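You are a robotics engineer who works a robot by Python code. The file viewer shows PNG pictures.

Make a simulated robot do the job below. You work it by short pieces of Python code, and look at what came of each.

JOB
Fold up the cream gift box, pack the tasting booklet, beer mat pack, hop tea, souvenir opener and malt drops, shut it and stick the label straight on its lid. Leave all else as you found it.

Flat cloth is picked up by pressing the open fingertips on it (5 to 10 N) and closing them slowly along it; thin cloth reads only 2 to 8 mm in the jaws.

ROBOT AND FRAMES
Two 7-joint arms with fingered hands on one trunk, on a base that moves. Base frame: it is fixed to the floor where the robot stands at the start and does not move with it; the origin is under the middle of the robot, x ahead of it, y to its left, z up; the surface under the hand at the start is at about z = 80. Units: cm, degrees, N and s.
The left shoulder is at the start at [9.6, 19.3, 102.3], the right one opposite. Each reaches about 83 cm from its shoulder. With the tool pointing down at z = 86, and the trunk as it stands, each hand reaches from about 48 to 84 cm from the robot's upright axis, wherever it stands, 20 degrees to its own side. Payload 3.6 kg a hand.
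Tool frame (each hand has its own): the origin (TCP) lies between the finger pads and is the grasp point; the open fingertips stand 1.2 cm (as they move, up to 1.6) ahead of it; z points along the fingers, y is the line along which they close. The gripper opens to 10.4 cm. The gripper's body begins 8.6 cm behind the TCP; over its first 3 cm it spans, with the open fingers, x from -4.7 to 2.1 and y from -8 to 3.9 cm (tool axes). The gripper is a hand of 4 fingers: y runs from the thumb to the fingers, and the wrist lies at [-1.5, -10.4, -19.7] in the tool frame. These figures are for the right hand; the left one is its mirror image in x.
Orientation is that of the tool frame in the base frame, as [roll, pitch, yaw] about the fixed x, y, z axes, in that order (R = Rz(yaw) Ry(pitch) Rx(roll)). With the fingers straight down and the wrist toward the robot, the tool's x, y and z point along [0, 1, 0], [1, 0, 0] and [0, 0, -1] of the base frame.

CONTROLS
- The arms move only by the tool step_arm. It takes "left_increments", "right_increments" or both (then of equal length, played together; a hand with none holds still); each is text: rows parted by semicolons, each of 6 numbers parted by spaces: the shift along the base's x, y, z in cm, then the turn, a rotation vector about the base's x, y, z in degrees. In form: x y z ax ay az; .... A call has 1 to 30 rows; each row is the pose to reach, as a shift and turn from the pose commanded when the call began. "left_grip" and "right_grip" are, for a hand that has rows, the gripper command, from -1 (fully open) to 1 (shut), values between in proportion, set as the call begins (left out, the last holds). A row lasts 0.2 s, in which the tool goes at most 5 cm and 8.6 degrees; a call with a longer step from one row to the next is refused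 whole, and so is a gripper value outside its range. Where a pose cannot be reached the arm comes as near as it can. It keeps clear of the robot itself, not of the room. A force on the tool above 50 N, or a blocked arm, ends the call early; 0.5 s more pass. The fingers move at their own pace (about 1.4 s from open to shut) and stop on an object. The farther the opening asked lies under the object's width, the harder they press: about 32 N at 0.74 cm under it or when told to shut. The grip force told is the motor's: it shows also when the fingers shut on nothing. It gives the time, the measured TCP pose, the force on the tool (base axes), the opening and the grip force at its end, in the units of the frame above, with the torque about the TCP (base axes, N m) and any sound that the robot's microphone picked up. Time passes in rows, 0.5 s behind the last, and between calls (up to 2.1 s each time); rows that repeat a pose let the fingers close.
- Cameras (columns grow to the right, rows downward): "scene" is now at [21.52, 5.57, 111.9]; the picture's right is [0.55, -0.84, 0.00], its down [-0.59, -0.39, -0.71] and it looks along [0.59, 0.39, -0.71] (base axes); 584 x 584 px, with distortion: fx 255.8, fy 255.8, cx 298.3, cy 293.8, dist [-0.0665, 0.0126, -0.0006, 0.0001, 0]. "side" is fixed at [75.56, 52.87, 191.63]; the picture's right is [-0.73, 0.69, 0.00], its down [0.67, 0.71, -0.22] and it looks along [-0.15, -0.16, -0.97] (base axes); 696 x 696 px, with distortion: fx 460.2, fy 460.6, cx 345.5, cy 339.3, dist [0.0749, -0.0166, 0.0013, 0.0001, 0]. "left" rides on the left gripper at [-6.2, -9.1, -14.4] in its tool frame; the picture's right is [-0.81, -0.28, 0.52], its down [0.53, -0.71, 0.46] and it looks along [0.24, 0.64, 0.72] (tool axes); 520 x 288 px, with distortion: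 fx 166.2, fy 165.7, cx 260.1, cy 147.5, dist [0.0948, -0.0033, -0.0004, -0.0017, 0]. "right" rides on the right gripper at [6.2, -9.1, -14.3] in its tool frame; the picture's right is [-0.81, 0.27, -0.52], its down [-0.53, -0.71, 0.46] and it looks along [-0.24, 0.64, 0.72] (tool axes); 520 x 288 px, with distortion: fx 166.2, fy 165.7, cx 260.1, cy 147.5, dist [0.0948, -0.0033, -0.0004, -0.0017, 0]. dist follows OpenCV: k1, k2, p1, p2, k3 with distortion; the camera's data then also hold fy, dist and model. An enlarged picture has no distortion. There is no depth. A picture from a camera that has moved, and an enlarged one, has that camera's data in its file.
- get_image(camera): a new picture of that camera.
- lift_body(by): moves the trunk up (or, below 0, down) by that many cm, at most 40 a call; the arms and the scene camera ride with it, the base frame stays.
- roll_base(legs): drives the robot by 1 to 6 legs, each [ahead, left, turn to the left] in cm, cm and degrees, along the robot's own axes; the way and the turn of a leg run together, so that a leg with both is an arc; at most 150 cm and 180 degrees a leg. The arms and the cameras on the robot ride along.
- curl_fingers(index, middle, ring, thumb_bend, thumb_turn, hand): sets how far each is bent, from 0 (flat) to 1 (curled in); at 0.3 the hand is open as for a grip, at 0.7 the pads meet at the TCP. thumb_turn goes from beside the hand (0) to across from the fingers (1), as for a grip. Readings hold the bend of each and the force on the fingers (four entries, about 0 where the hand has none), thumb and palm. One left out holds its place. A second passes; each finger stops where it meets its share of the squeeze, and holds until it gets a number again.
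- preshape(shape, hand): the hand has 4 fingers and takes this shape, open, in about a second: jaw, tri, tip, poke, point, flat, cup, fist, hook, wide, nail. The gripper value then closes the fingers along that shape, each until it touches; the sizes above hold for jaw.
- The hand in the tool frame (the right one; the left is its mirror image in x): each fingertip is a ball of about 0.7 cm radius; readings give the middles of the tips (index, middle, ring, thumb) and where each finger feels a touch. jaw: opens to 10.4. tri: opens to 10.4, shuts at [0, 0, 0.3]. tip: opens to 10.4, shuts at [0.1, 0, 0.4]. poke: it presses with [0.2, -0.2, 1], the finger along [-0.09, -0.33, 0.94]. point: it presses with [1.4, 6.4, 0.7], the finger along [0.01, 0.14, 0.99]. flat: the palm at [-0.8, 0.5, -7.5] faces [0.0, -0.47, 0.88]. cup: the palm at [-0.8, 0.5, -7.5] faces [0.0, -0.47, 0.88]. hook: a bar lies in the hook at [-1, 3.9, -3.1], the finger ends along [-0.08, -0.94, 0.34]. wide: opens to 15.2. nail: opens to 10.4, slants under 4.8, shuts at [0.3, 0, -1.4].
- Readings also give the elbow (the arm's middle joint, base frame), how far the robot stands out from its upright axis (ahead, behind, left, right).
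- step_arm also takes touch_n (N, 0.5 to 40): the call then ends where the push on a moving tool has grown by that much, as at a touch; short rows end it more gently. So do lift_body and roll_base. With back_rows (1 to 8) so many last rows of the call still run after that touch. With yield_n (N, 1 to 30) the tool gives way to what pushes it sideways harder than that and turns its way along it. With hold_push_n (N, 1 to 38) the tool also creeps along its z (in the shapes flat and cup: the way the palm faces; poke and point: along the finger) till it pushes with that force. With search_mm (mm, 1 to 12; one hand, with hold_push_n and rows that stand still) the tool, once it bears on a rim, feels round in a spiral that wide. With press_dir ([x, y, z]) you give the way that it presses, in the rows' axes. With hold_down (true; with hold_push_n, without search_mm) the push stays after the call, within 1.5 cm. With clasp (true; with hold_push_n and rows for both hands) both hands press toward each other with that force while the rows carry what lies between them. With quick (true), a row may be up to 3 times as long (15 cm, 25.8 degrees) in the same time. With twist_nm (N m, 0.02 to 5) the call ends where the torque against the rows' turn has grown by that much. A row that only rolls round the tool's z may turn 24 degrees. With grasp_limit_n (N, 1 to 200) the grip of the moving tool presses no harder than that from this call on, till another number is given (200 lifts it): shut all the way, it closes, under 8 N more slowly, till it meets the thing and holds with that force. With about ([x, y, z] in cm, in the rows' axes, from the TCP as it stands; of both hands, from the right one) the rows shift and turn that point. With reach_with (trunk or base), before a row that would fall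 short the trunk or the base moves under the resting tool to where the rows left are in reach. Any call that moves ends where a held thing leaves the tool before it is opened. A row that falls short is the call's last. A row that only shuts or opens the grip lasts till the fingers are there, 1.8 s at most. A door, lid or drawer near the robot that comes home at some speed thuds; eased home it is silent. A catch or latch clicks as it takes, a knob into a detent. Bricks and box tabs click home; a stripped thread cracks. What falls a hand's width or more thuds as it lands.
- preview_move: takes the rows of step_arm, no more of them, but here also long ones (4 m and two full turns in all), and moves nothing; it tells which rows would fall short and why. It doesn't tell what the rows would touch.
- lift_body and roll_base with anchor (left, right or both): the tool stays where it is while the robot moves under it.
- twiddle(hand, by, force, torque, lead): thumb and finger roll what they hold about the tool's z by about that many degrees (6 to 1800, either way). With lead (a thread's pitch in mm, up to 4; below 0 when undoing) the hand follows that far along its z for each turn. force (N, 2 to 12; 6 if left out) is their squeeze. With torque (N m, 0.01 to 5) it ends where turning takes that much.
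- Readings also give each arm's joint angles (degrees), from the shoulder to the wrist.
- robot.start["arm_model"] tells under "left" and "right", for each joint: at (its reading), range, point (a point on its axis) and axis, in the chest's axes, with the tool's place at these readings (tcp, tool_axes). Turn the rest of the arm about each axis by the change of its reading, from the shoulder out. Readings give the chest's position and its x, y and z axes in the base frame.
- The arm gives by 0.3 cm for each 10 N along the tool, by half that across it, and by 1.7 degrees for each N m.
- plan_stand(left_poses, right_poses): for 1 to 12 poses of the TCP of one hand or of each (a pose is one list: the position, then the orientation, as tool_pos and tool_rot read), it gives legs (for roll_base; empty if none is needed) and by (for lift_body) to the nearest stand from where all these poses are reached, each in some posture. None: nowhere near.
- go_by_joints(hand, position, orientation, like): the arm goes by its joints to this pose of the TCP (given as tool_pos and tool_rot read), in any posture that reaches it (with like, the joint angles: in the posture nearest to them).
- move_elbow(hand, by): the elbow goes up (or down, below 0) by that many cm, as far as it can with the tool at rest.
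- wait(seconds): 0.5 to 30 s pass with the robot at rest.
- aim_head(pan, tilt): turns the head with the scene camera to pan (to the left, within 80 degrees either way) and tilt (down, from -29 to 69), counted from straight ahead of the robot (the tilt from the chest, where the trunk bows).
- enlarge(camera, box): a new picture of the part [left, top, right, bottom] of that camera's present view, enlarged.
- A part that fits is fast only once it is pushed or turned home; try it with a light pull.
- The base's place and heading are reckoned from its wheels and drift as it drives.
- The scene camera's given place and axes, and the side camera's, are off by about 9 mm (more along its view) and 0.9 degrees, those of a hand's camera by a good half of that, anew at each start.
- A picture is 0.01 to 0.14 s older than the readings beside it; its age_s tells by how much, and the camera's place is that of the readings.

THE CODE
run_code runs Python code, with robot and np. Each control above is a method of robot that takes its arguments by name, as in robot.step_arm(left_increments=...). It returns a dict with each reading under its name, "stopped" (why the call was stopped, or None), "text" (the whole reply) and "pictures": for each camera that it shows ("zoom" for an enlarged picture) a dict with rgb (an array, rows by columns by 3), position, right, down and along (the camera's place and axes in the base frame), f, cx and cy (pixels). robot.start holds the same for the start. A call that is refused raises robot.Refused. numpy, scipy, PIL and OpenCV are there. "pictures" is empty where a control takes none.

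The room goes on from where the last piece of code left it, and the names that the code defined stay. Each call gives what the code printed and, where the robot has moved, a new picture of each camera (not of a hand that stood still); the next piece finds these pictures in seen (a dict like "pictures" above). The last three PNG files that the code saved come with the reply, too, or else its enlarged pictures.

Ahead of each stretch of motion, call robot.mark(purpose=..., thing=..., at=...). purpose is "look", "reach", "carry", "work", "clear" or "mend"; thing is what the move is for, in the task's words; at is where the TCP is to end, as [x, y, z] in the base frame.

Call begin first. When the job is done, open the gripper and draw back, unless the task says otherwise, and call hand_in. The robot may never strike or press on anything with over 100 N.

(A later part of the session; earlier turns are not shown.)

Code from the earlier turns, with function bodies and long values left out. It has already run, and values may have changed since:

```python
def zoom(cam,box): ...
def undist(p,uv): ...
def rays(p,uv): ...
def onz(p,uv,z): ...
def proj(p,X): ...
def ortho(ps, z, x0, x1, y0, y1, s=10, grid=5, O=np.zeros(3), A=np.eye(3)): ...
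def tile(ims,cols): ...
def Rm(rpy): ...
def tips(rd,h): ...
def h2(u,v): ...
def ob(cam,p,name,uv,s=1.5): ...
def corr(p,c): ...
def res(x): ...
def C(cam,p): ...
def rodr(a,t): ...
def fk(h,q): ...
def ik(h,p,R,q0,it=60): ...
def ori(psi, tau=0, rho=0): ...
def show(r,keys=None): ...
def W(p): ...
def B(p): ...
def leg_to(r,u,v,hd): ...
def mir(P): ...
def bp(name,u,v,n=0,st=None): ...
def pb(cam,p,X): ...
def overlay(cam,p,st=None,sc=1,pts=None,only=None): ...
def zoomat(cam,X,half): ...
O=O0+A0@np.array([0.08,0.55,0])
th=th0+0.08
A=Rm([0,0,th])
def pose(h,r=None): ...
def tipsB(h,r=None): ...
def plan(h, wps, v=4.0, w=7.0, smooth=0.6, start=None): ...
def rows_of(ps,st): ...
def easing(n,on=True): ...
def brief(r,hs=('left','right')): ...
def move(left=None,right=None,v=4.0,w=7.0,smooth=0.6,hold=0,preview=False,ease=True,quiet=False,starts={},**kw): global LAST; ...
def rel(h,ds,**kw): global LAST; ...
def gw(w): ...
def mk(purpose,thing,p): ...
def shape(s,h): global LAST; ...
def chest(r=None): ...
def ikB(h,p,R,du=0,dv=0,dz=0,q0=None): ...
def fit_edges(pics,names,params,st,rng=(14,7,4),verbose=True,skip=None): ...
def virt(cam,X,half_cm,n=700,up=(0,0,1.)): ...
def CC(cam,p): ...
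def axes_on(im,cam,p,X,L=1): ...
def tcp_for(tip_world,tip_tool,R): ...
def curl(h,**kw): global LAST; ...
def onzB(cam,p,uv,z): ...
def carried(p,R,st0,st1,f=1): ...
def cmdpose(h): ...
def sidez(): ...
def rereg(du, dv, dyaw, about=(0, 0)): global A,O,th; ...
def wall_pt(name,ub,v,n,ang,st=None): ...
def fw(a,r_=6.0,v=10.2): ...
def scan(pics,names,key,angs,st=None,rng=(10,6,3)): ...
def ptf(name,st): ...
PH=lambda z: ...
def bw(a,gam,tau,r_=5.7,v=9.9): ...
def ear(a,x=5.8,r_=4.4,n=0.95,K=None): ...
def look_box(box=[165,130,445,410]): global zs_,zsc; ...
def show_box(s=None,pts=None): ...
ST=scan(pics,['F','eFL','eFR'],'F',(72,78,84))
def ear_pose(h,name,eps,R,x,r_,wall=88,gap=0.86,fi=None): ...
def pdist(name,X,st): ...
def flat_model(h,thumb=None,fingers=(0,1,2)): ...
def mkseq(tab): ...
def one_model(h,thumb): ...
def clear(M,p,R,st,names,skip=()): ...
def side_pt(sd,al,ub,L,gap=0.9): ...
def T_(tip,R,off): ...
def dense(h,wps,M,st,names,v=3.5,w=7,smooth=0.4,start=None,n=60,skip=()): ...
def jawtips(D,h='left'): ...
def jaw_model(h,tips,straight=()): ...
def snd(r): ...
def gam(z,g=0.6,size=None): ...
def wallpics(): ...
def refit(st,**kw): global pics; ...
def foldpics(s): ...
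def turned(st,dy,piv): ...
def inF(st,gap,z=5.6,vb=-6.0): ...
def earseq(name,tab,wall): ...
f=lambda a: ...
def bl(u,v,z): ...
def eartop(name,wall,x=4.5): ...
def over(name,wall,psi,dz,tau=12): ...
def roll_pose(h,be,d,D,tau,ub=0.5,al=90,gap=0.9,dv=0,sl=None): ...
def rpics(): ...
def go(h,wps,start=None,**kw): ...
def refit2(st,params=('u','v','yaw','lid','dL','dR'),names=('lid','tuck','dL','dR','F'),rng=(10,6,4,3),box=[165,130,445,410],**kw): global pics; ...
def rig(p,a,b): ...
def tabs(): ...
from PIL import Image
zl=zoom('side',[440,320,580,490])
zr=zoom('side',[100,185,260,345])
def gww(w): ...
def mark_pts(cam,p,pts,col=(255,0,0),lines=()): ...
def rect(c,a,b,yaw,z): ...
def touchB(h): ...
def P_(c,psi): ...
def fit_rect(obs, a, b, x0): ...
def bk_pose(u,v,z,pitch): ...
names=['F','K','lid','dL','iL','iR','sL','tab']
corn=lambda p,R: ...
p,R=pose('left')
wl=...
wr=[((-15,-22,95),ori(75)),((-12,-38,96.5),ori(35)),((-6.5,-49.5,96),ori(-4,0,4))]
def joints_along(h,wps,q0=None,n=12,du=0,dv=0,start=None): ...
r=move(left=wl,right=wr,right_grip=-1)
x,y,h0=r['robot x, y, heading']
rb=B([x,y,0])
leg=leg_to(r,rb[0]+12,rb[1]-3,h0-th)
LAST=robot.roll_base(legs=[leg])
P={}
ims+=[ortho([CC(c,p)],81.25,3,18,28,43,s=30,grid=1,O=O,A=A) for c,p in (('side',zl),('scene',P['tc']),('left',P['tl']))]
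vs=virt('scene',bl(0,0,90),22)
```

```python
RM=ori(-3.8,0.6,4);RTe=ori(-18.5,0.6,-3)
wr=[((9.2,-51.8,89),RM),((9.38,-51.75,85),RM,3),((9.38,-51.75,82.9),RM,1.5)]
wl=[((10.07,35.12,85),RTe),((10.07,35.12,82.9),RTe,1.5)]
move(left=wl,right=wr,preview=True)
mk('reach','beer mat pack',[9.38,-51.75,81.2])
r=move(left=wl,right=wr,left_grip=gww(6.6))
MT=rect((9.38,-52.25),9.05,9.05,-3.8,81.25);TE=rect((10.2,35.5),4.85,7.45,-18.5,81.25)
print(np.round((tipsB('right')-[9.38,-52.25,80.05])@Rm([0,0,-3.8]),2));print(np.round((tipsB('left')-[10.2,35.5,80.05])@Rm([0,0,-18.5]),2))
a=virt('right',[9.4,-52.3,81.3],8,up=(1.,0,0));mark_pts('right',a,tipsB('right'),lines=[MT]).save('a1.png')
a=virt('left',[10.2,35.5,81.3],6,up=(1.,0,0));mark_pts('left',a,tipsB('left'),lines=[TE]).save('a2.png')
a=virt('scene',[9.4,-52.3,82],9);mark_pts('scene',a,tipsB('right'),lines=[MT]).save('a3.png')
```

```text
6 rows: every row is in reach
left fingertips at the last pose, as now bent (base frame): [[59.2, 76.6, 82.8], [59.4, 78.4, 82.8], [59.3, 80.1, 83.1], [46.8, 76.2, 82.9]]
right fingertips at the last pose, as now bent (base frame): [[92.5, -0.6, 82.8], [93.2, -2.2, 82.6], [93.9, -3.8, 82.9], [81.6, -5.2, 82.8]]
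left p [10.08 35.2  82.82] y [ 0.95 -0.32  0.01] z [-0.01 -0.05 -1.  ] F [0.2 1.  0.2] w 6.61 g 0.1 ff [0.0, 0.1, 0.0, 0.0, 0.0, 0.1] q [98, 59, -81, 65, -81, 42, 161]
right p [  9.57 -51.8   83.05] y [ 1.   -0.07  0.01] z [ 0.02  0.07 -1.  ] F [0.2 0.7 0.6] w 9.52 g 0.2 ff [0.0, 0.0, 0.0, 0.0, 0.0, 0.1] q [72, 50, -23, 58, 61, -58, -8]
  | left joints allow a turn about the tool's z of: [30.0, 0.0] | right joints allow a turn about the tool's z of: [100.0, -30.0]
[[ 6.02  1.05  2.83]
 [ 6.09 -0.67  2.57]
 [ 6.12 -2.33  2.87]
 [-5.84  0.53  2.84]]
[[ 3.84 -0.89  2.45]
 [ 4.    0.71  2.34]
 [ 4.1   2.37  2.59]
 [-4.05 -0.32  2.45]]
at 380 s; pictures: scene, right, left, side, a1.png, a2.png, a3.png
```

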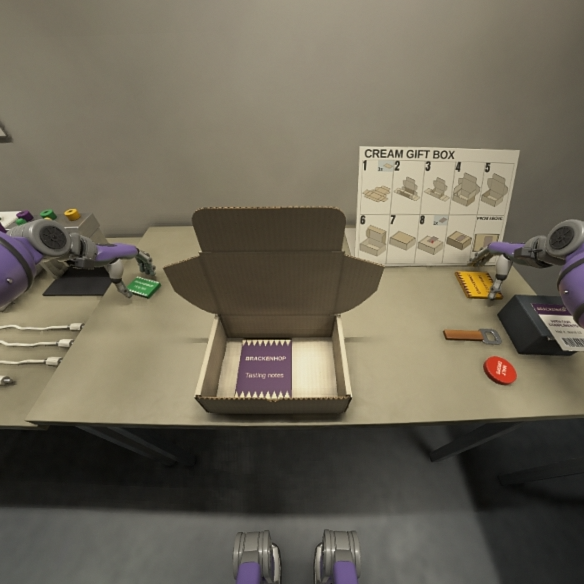

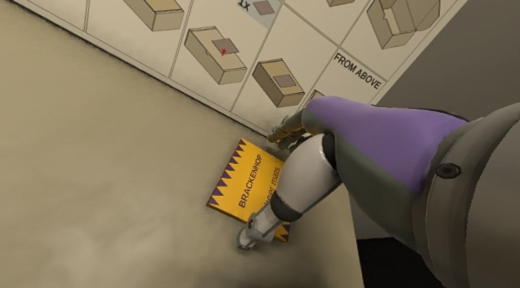

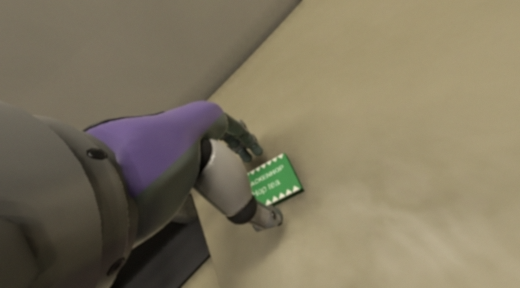

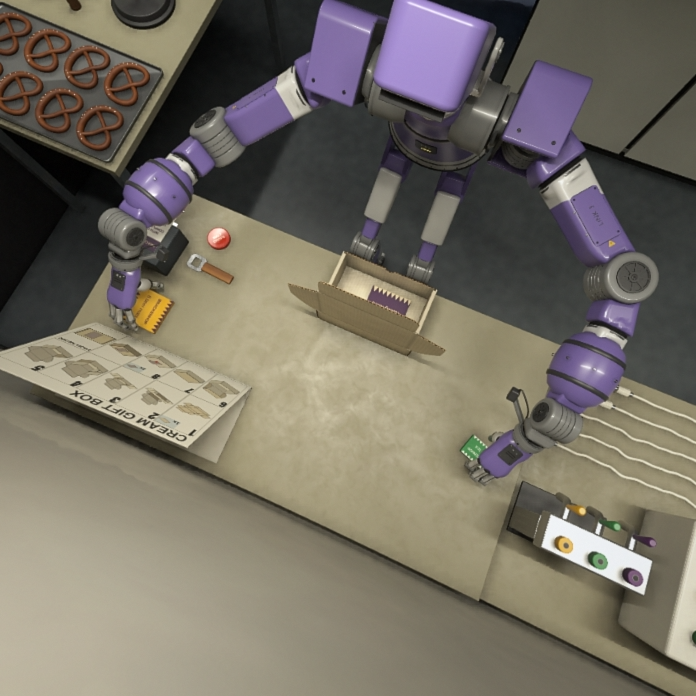

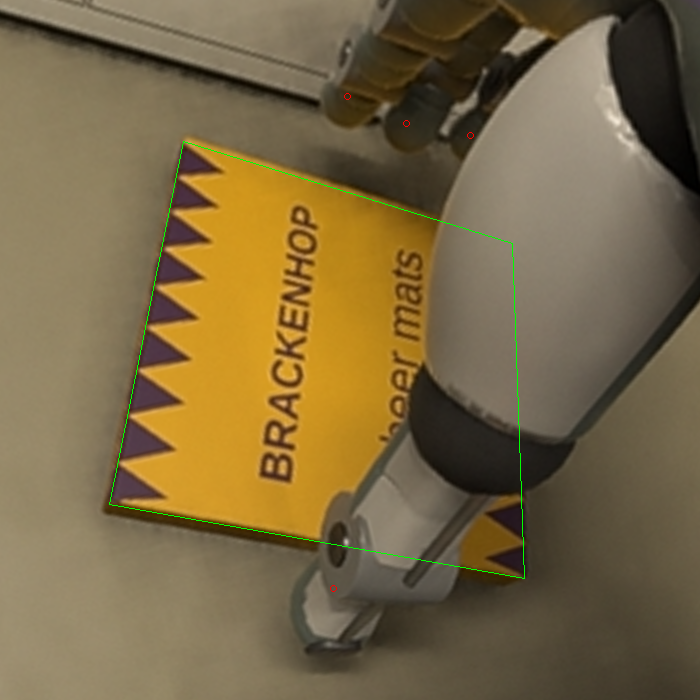

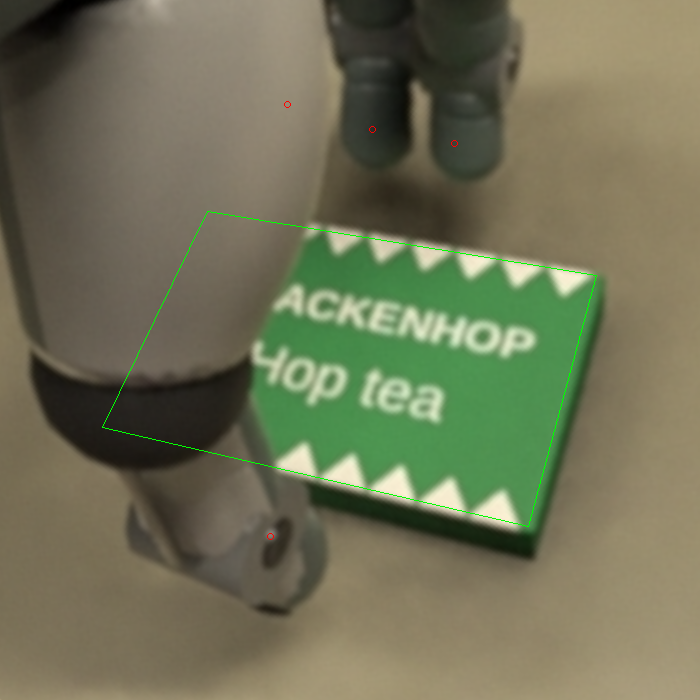

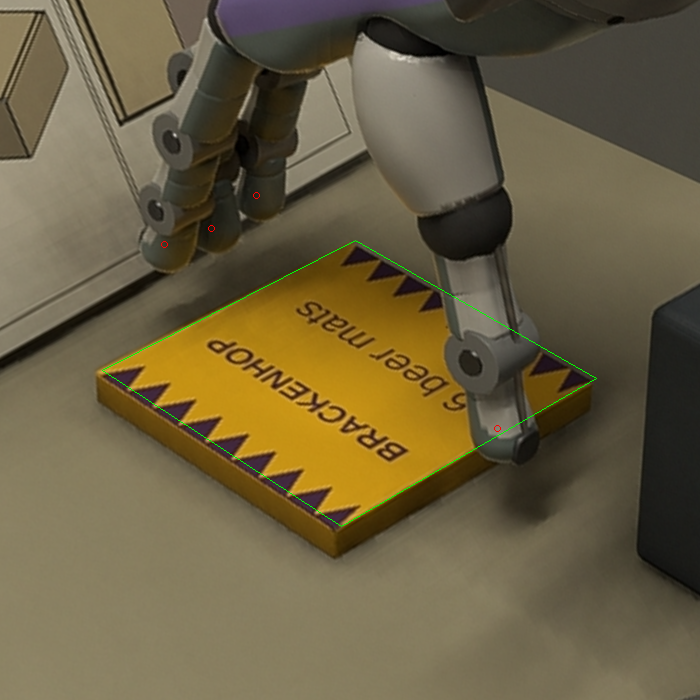

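```python
r=move(left=[((10.07,35.12,81.15),RTe,0.5)],right=[((9.38,-51.75,81.15),RM,0.5)],touch_n=3,ease=False)
print(np.round((tipsB('right')-[9.38,-52.25,80.05])@Rm([0,0,-3.8]),2));print(np.round((tipsB('left')-[10.2,35.5,80.05])@Rm([0,0,-18.5]),2))
pl_,pr_=pose('left')[0],pose('right')[0]
r=move(left=[((10.07,35.12,max(pl_[2],81.15)),RTe,1)],right=[((9.38,-51.75,max(pr_[2],81.15)),RM,1)],left_grip=gww(3.5),right_grip=gw(7.5),grasp_limit_n=14,hold=4,ease=False)
touchB('right');touchB('left')
print(np.round((tipsB('right')-[9.38,-52.25,80.05])@Rm([0,0,-3.8]),2));print(np.round((tipsB('left')-[10.2,35.5,80.05])@Rm([0,0,-18.5]),2))
```

```text
left p [10.   35.21 81.11] y [ 0.95 -0.32  0.01] z [-0.01 -0.05 -1.  ] F [1.  0.  1.1] w 6.52 g 0.1 ff [0.0, 0.4, 0.0, 0.1, 0.1, 0.1] q [96, 58, -81, 63, -80, 40, 158]
right p [  9.29 -51.89  81.28] y [ 1.   -0.07  0.01] z [ 0.02  0.07 -1.  ] F [-1.  -0.5  0. ] w 9.52 g 0.0 ff [0.1, 0.1, 0.1, 0.1, 0.0, 0.0] q [71, 49, -23, 57, 61, -56, -9]
  | left_touch: [-, [1.54, 4.01, 1.18], -, -] | left joints allow a turn about the tool's z of: [30.0, 0.0] | right joints allow a turn about the tool's z of: [100.0, -30.0]
[[ 5.74  0.94  1.06]
 [ 5.82 -0.77  0.8 ]
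 [ 5.85 -2.44  1.1 ]
 [-6.11  0.43  1.07]]
[[ 3.95 -0.95  0.71]
 [ 3.93  0.7   0.63]
 [ 4.02  2.36  0.87]
 [-4.12 -0.34  0.73]]
left p [ 9.9  34.88 81.27] y [ 0.95 -0.32  0.01] z [-0.01 -0.05 -1.  ] F [ 0.8 -0.2 -0.3] w 4.41 g 14.2 ff [7.8, 3.6, 1.7, 0.0, 13.2, 0.1] q [96, 58, -81, 63, -80, 40, 159]
right p [  9.37 -51.68  81.09] y [ 1.   -0.06  0.01] z [ 0.02  0.07 -1.  ] F [0.2 0.  2.3] w 8.69 g 14.4 ff [8.7, 4.1, 2.2, 0.0, 13.8, 0.0] q [71, 49, -23, 57, 61, -56, -10]
  | left_mean force: [0.01, 0.09, 0.47] | left_touch: [[-0.57, 2.46, 0.39], [1.12, 2.33, 0.36], [2.8, 2.41, -0.03], [-0.03, -2.5, 0.31]] | right_mean force: [-0.3, 0.0, 0.97] | right_touch: [[0.56, 4.74, 0.37], [-1.17, 4.82, 0.57], [-2.8, 4.67, 0.13], [-0.01, -4.37, 0.32]] | left joints allow a turn about the tool's z of: [30.0, 0.0] | right joints allow a turn about the tool's z of: [100.0, -30.0]
0 [ 14.14 -51.38  80.82] from tip centre [-0.39 -0.05  0.03]
1 [ 14.12 -53.1   80.5 ] from tip centre [-0.44 -0.05 -0.19]
2 [ 13.87 -54.74  80.83] from tip centre [-0.6 -0.  -0. ]
3 [  5.02 -51.41  80.72] from tip centre [ 0.51 -0.08 -0.05]
0 [12.05 33.54 80.93] from tip centre [-0.44  0.18  0.  ]
1 [12.47 35.18 80.87] from tip centre [-0.56  0.15  0.1 ]
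2 [13.08 36.76 81.17] from tip centre [-0.54  0.12  0.05]
3 [ 7.52 35.63 80.94] from tip centre [ 0.51 -0.1   0.  ]
[[ 5.08  1.26  0.74]
 [ 5.23 -0.45  0.64]
 [ 5.25 -2.14  0.78]
 [-4.92  0.59  0.71]]
[[ 2.85 -1.31  0.88]
 [ 2.83  0.45  0.72]
 [ 2.88  2.17  1.07]
 [-3.09 -0.8   0.89]]
at 385 s; pictures: scene, right, left, side
```

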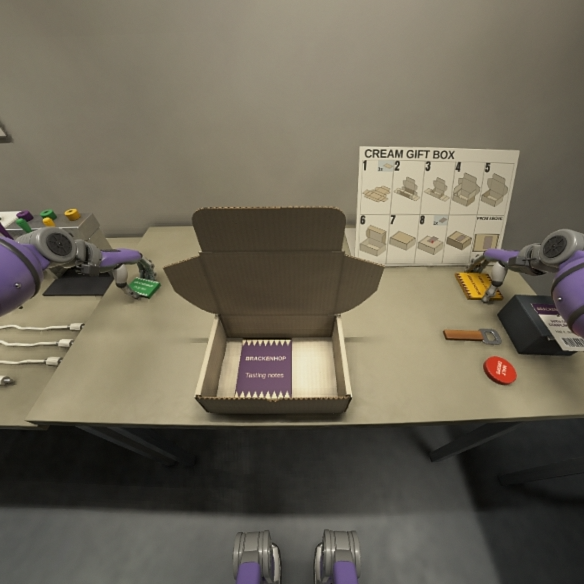

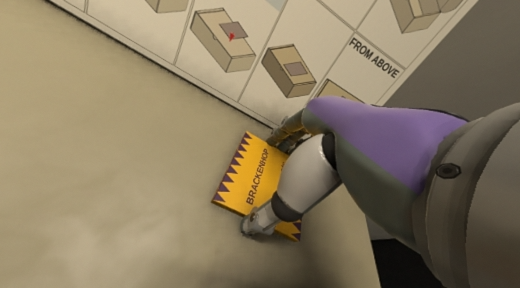

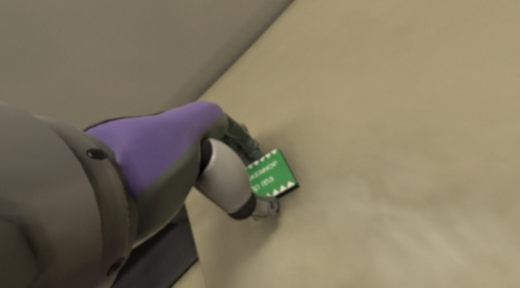

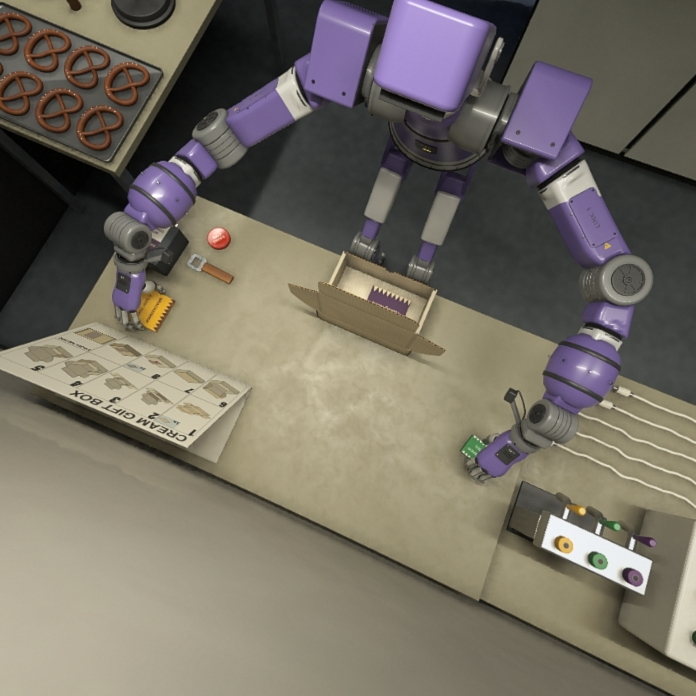

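```python
vs=virt('scene',bl(0,0,82),14);ortho([CC('scene',vs)],80.9,-22,-4,-13,13,s=30,grid=1,O=O,A=A).save('a1.png')
def held(h,c,yaw):
    p,R=pose(h);return R.T@(np.array(c,float)-p),R.T@Rm([0,0,yaw])
def obj_pose(hd,c,Rk): Rt=Rk@hd[1].T;return np.array(c,float)-Rt@hd[0],Rt
def obj_model(hd,a,b,t,n=6):
    Pb=np.array([np.r_[hd[0]+hd[1]@[x*a/2,y*b/2,z*t/2],0.05] for x in np.linspace(-1,1,n) for y in np.linspace(-1,1,n) for z in (-1,1)]);return Pb,['obj']*len(Pb)
HM=held('right',(9.5,-52.25,80.65),-3.8);HT=held('left',(10.05,35.5,80.65),-18.5)
yw=ST['yaw']
Rk=Rm([0,-2,0])@Rm([0,0,90+yw])
pm,RMe=obj_pose(HM,bl(0.7,2.6,81.62),Rk);print(pm,np.round(RMe,3))
p,R=pose('right')
wr=[(p+[0,0,1.5],R,1.0),(p+[-0.5,1.5,7],R),((2,-42,92),Rm([0,0,25])@R),((-11,-29,93),Rm([0,0,62])@R),((-14.5,-14,92.8),RMe),(pm+[-0.8,-2,10.8],RMe),(pm+[-0.6,0,8],RMe,2.5),(pm+[-0.1,0,2.5],RMe,2.5),(pm+[0,0,0.5],RMe,1.2)]
names=['F','K','lid','tuck','dL','dR','iL','iR','sL','sR']
Mr=jaw_model('right',LAST['right_fingertips'])
dense('right',wr,Mr,ST,names,n=80);dense('right',wr,obj_model(HM,9.05,9.05,1.2),ST,names,n=80)
p,R=pose('left')
pt,RTf=obj_pose(HT,bl(0.9,5.0,82.85),Rm([0,0,-90+yw])@Rm([0,0,0]));print(pt,np.round(RTf,3))
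wl=[(p+[0,0,1.5],R,0.7),(p+[-1,0,7],R),((-5,33,91),Rm([0,0,-35])@R),((-14,27,92),RTf)]
Ml=jaw_model('left',LAST['left_fingertips'])
dense('left',wl,Ml,ST,names);print(clear(Ml,pt,RTf,ST,names))
move(left=wl,right=wr,preview=True)
```

```text
[-13.02823261   2.00373591  82.04015925] [[-0.999  0.007 -0.033]
 [ 0.006  1.     0.013]
 [ 0.033  0.012 -0.999]]
{'F': (5.9, 'palm', 0.99), 'K': (3.2, 'palm', 1.0), 'lid': (1.1, 'wrist', 0.97), 'tuck': (1.2, 'wrist', 0.94), 'dL': (4.9, 'c2', 0.95), 'dR': (1.5, 'c2', 0.53), 'iL': (1.7, 'c1', 0.94), 'iR': (3.3, 'thumb', 0.71), 'sL': (1.7, 'c1', 0.94), 'sR': (3.3, 'thumb', 0.71)}
{'F': (3.5, 'obj', 0.85), 'K': (2.5, 'obj', 0.99), 'lid': (3.2, 'obj', 0.61), 'tuck': (10.8, 'obj', 0.61), 'dL': (5.0, 'obj', 0.89), 'dR': (1.5, 'obj', 0.56), 'iL': (4.1, 'obj', 0.87), 'iR': (3.2, 'obj', 0.67), 'sL': (4.1, 'obj', 0.87), 'sR': (3.2, 'obj', 0.67)}
[-12.85499939   4.50741274  83.47      ] [[ 0.998 -0.015 -0.054]
 [-0.015 -1.    -0.008]
 [-0.054  0.009 -0.998]]
{'F': (13.5, 'c0', 1.0), 'K': (13.2, 'c2', 1.0), 'lid': (11.9, 'c2', 1.0), 'tuck': (14.5, 'c2', 1.0), 'dL': (6.2, 'c2', 0.93), 'dR': (32.8, 'c1', 1.0), 'iL': (11.3, 'c1', 1.0), 'iR': (32.9, 'c1', 1.0), 'sL': (10.8, 'c1', 1.0), 'sR': (32.9, 'c1', 1.0)}
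{'F': '6.4 palm', 'K': '3.3 palm', 'lid': '1.8 wrist', 'tuck': '2.6 wrist', 'dL': '0.8 wrist', 'dR': '10.8 c2', 'iL': '1.5 thumb', 'iR': '9.7 c1', 'sL': '1.5 thumb', 'sR': '9.9 c1'}
26 rows: every row is in reach
left fingertips at the last pose, as now bent (base frame): [[35.0, 56.9, 91.7], [36.6, 57.6, 91.6], [38.2, 58.3, 91.9], [33.2, 62.6, 91.7]]
right fingertips at the last pose, as now bent (base frame): [[42.6, 41.7, 82.3], [44.1, 42.5, 82.2], [45.7, 43.3, 82.4], [47.1, 32.8, 82.2]]
at 385 s; pictures: scene, side, a1.png
```

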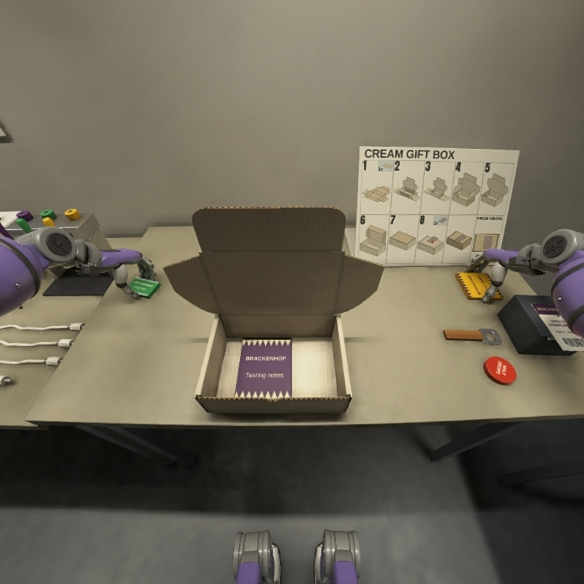

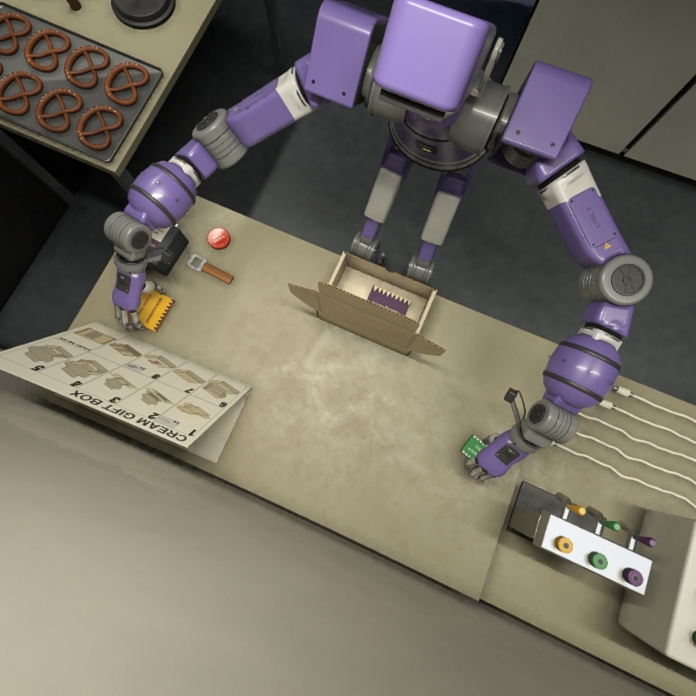

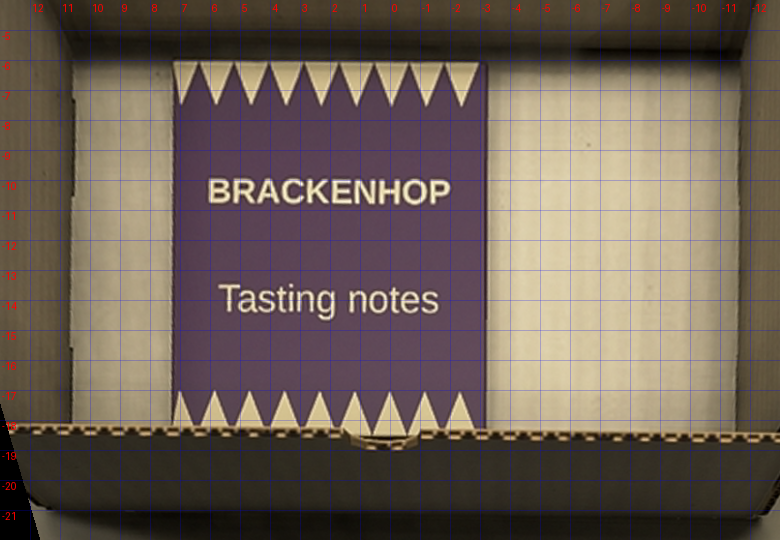

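```python
p,R=pose('right')
wr=[(p+[0,0,1.5],R,1.0),(p+[-0.5,1.5,7],R),((1,-42,92),Rm([0,0,25])@R),((-12.5,-30,93),Rm([0,0,62])@R),((-15,-15,92.8),RMe),(pm+[-1.0,-2,10.8],RMe),(pm+[-0.7,0,8],RMe,2.5),(pm+[-0.1,0,2.5],RMe,2.5),(pm+[0,0,0.6],RMe,1.2)]
mk('carry','beer mat pack',pm)
r=move(left=wl,right=wr)
if not r['stopped']:
    r=move(right=[(pm+[0,0,-0.4],RMe,0.3)],touch_n=2.5,ease=False)
vs=virt('scene',bl(0,0,84),15);overlay('scene',vs,ST).save('a1.png')
```

```text
left p [-13.98  27.12  92.05] y [-0.   -1.    0.02] z [-0.06 -0.02 -1.  ] F [-1.2  0.1  0.7] w 4.34 g 14.2 ff [7.1, 3.8, 2.5, 0.1, 13.5, 0.0] q [96, 84, -71, 106, -57, 76, 108]
right p [-13.31   2.01  82.61] y [0.01 1.   0.01] z [-0.04  0.01 -1.  ] F [-0.  -0.5 -0.5] w 8.68 g 14.3 ff [8.2, 2.8, 2.1, 0.0, 13.0, 0.1] q [69, 22, -55, 110, 65, -78, -23]
  | left_touch: [[-0.62, 2.51, 0.28], [1.14, 2.36, 0.4], [2.83, 2.34, 0.01], [-0.04, -2.51, 0.27]] | right_touch: [[0.59, 4.63, 0.43], [-1.12, 4.68, 0.45], [-2.84, 4.67, 0.18], [0.05, -4.47, 0.35]] | left joints allow a turn about the tool's z of: [230.0, -50.0] | right joints allow a turn about the tool's z of: [120.0, -170.0]
STOPPED: stopped in row 4 (right hand): the force on the tool changed by as much as was asked; the commanded pose now lies on the row's line, as far along as the tool got
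left p [-13.97  27.12  92.04] y [-0.01 -1.    0.02] z [-0.05 -0.02 -1.  ] F [-0.1  0.3  0.6] w 4.34 g 13.7 ff [7.2, 3.8, 2.4, 0.0, 13.5, 0.0] q [96, 84, -71, 107, -57, 75, 107]
right p [-12.95   2.02  82.1 ] y [0.01 1.   0.01] z [-0.03  0.01 -1.  ] F [-0.5 -0.6  0.5] w 8.68 g 13.9 ff [8.1, 2.8, 1.9, 0.0, 13.2, 0.0] q [69, 22, -55, 109, 65, -77, -24]
  | left_touch: [[-0.68, 2.45, 0.42], [1.06, 2.3, 0.43], [2.85, 2.48, -0.05], [-0.01, -2.49, 0.32]] | right_touch: [[0.65, 4.58, 0.44], [-1.06, 4.7, 0.37], [-2.76, 4.69, 0.19], [0.08, -4.53, 0.32]] | right joints allow a turn about the tool's z of: [120.0, -170.0] | stopped in row 4 (right hand): the force on the tool changed by as much as was asked; the commanded pose now lies on the row's line, as far along as the tool got
at 392 s; pictures: scene, right, left, side, a1.png
```

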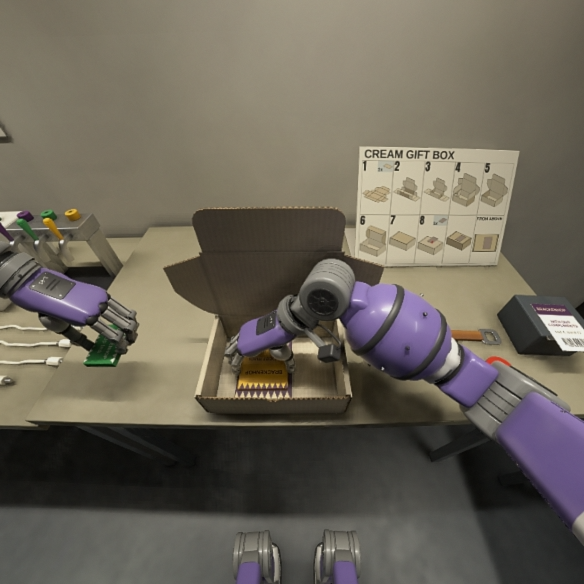

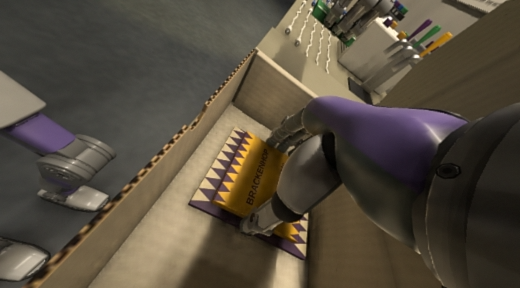

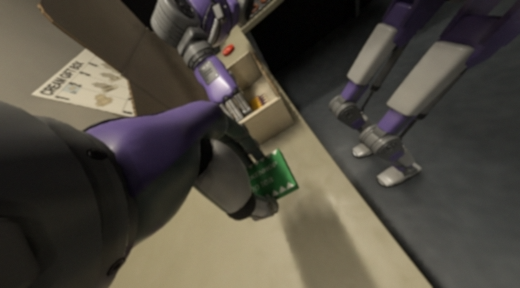

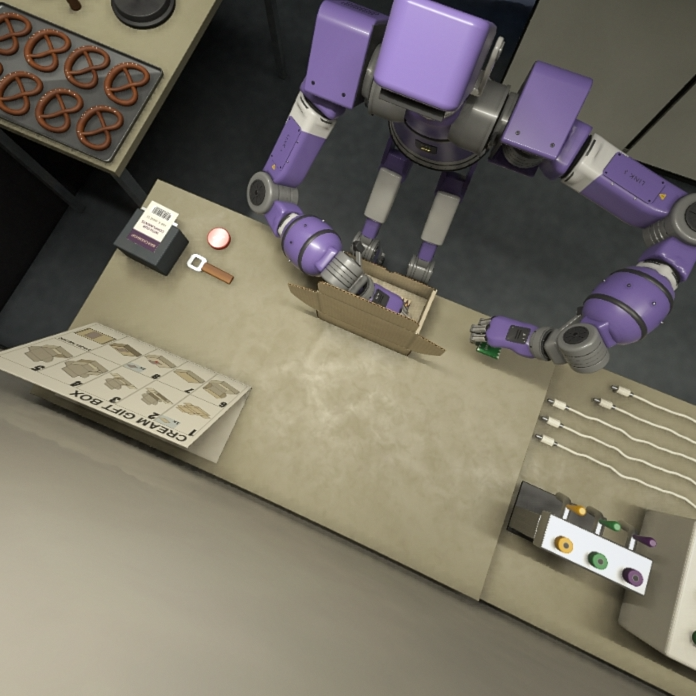

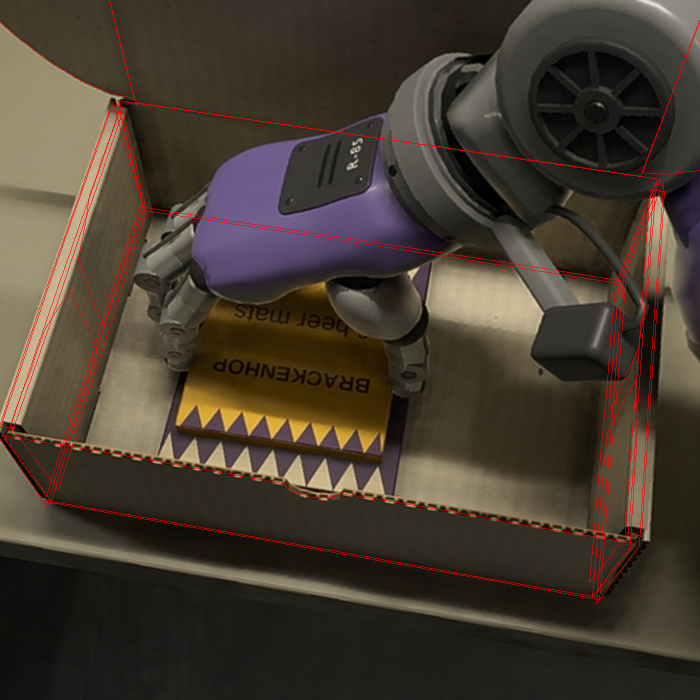

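```python
def pair_clear(wl,wr,Ml,Mr,n=60,sl=None,sr=None,smooth=0.6):
    fl=plan('left',wl,4,7,smooth,sl)[0];fr=plan('right',wr,4,7,smooth,sr)[0];best=(99,)
    for s_ in np.linspace(0,1,n):
        p,R=fl(s_);X=Ml[0][:,:3]@R.T+p;p,R=fr(s_);Y=Mr[0][:,:3]@R.T+p
        D=np.linalg.norm(X[:,None]-Y[None],axis=2)-Ml[0][:,3][:,None]-Mr[0][:,3][None]
        i,j=np.unravel_index(D.argmin(),D.shape)
        if D[i,j]<best[0]: best=(round(D[i,j],1),Ml[1][i],Mr[1][j],round(s_,2))
    print('hands',best)
mk('clear','beer mat pack',pm+[-1,0,11])
p,R=pose('right')
r=move(right=[(p,R,1)],right_grip=gw(10.1),hold=1,ease=False,quiet=True);print(r['right_gripper_width'],r['right_finger forces'])
RO=ori(-4,-3,4)
wr=[(p+[-0.3,0,3],R,2.5),(p+[-1.5,-0.5,10.5],R),((-15,-16,93),ori(75)),((-12,-32,92),ori(35)),((-6.3,-41,88),RO),((-6.0,-41.2,84.2),RO,2)]
pt,RTf=obj_pose(HT,[-12.45,4.55,82.75],Rm([0,1,0])@Rm([0,0,-90+yw]));print(pt)
wl=[((-14,24,92),RTf,0.8),(pt+[-1,2,8.6],RTf,3),(pt+[-0.7,0,6],RTf,2),(pt+[-0.1,0,2],RTf,2),(pt+[0,0,0.6],RTf,1)]
Mr=jaw_model('right',r['right_fingertips'])
dense('right',wr,Mr,ST,names,n=80);dense('left',wl,Ml,ST,names);dense('left',wl,obj_model(HT,4.85,7.45,1.2),ST,names);pair_clear(wl,wr,Ml,Mr)
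move(left=wl,right=wr,preview=True)
```

```text
9.75 [0.1, 0.0, 0.1, 0.1, 0.0, 0.0]
[-13.07474791   4.49981596  83.38099946]
{'F': (5.8, 'palm', 0.0), 'K': (3.0, 'palm', 0.0), 'lid': (1.1, 'wrist', 0.0), 'tuck': (1.2, 'wrist', 0.03), 'dL': (4.9, 'c2', 0.01), 'dR': (1.7, 'wrist', 0.0), 'iL': (1.6, 'c1', 0.0), 'iR': (3.3, 'thumb', 0.25), 'sL': (1.6, 'c1', 0.04), 'sR': (3.3, 'thumb', 0.25)}
{'F': (5.9, 't0', 0.76), 'K': (3.6, 'palm', 1.0), 'lid': (1.8, 'wrist', 0.95), 'tuck': (2.4, 'wrist', 0.83), 'dL': (0.9, 'wrist', 1.0), 'dR': (10.9, 'c2', 0.88), 'iL': (1.5, 'thumb', 0.98), 'iR': (9.7, 'c1', 0.9), 'sL': (1.5, 'thumb', 0.98), 'sR': (9.7, 'c1', 0.9)}
{'F': (4.1, 'obj', 0.73), 'K': (3.4, 'obj', 0.98), 'lid': (4.1, 'obj', 0.83), 'tuck': (12.5, 'obj', 0.51), 'dL': (4.7, 'obj', 0.59), 'dR': (14.1, 'obj', 0.8), 'iL': (2.3, 'obj', 0.49), 'iR': (13.8, 'obj', 0.8), 'sL': (2.3, 'obj', 0.49), 'sR': (13.8, 'obj', 0.8)}
hands (np.float64(10.6), 'c1', 'c1', np.float64(0.12))
22 rows: every row is in reach
left fingertips at the last pose, as now bent (base frame): [[44.9, 36.6, 83.6], [46.5, 37.2, 83.5], [48.1, 37.9, 83.7], [43.2, 42.3, 83.6]]
right fingertips at the last pose, as now bent (base frame): [[73.9, 2.9, 83.5], [74.7, 1.4, 83.4], [75.3, -0.2, 83.7], [63.5, -1.5, 84.3]]
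at 394 s; pictures: scene, right, side
```

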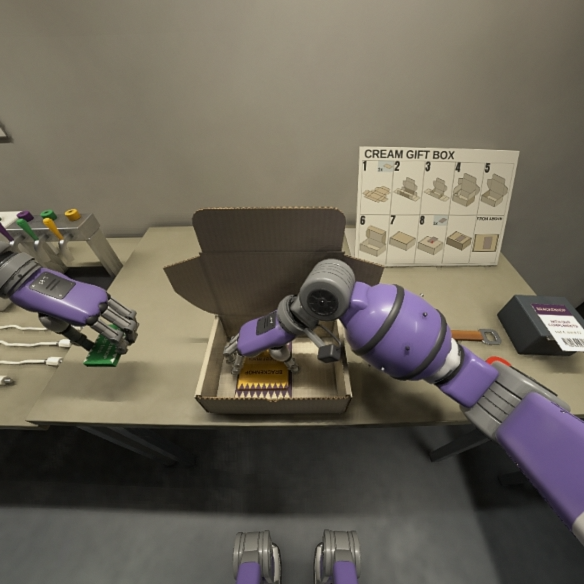

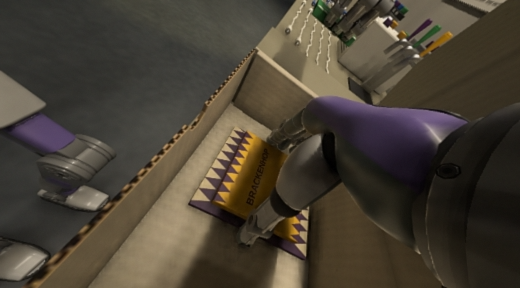

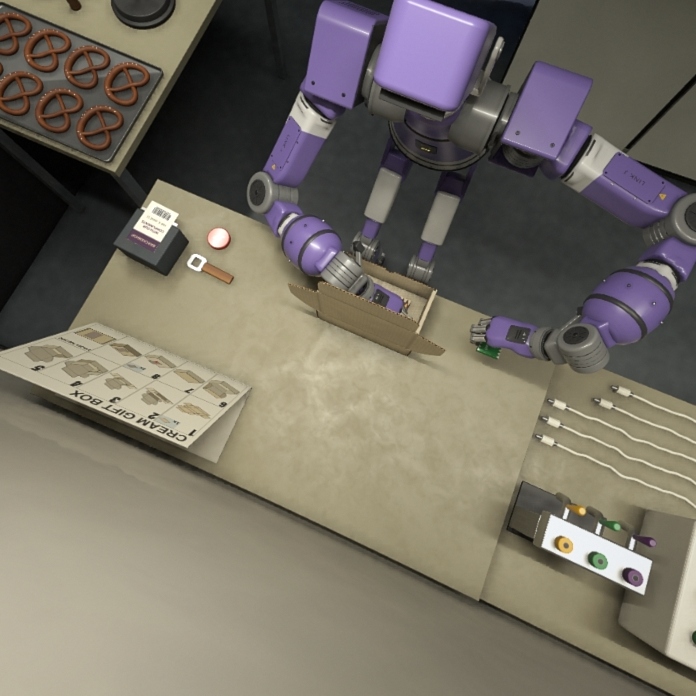

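```python
mk('carry','hop tea',pt)
r=move(left=wl,right=wr)
if not r['stopped']:
    r=move(left=[(pt+[0,0,-0.5],RTf,0.3)],touch_n=2.5,ease=False)
vs=virt('scene',bl(0,0,84),15);overlay('scene',vs,ST).save('a1.png')
P['or']=virt('right',[-8,-43,81],10,up=(1.,0,0));P['oc']=virt('scene',[-9,-43,81],10)
ims=[ortho([CC(c,p)],81.2,-19,-2,-51,-34,s=30,grid=1,O=O,A=A) for c,p in (('side',zr),('scene',P['oc']),('right',P['or']))]
tile(ims,3).save('a2.png');Image.fromarray(P['oc']['rgb']).save('a3.png')
```

```text
left p [-13.     4.52  83.88] y [-0.01 -1.    0.01] z [-0.07 -0.01 -1.  ] F [ 0.7 -0.1 -0.4] w 4.34 g 13.8 ff [7.2, 4.0, 2.5, 0.0, 13.5, 0.0] q [92, 54, -80, 115, -84, 56, 143]
right p [ -5.96 -41.14  84.18] y [ 1.   -0.06 -0.05] z [-0.05  0.07 -1.  ] F [ 0.6  0.2 -0.1] w 10.14 g 0.0 ff [0.1, 0.1, 0.1, 0.0, 0.0, 0.0] q [27, 70, -4, 113, 56, -60, 31]
  | left_touch: [[-0.58, 2.5, 0.36], [1.11, 2.42, 0.42], [2.74, 2.4, 0.08], [0.06, -2.49, 0.32]] | left joints allow a turn about the tool's z of: [330.0, -20.0] | right joints allow a turn about the tool's z of: [140.0, -190.0]
STOPPED: stopped in row 4 (left hand): the force on the tool changed by as much as was asked; the commanded pose now lies on the row's line, as far along as the tool got
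left p [-13.13   4.55  83.14] y [-0.02 -1.    0.01] z [-0.07 -0.   -1.  ] F [0.  0.  0.9] w 4.34 g 14.2 ff [7.1, 4.6, 2.5, 0.0, 13.6, 0.0] q [92, 53, -80, 115, -86, 56, 144]
right p [ -5.99 -41.13  84.2 ] y [ 1.   -0.06 -0.05] z [-0.05  0.07 -1.  ] F [ 0.1 -0.3  0.3] w 10.14 g 0.0 ff [0.0, 0.0, 0.0, 0.1, 0.0, 0.0] q [27, 70, -4, 113, 56, -60, 31]
  | left_touch: [[-0.59, 2.31, 0.38], [1.08, 2.58, 0.46], [2.8, 2.36, 0.05], [0.0, -2.49, 0.27]] | left joints allow a turn about the tool's z of: [330.0, -20.0] | stopped in row 4 (left hand): the force on the tool changed by as much as was asked; the commanded pose now lies on the row's line, as far along as the tool got
at 400 s; pictures: scene, right, left, side, a1.png, a2.png, a3.png
```

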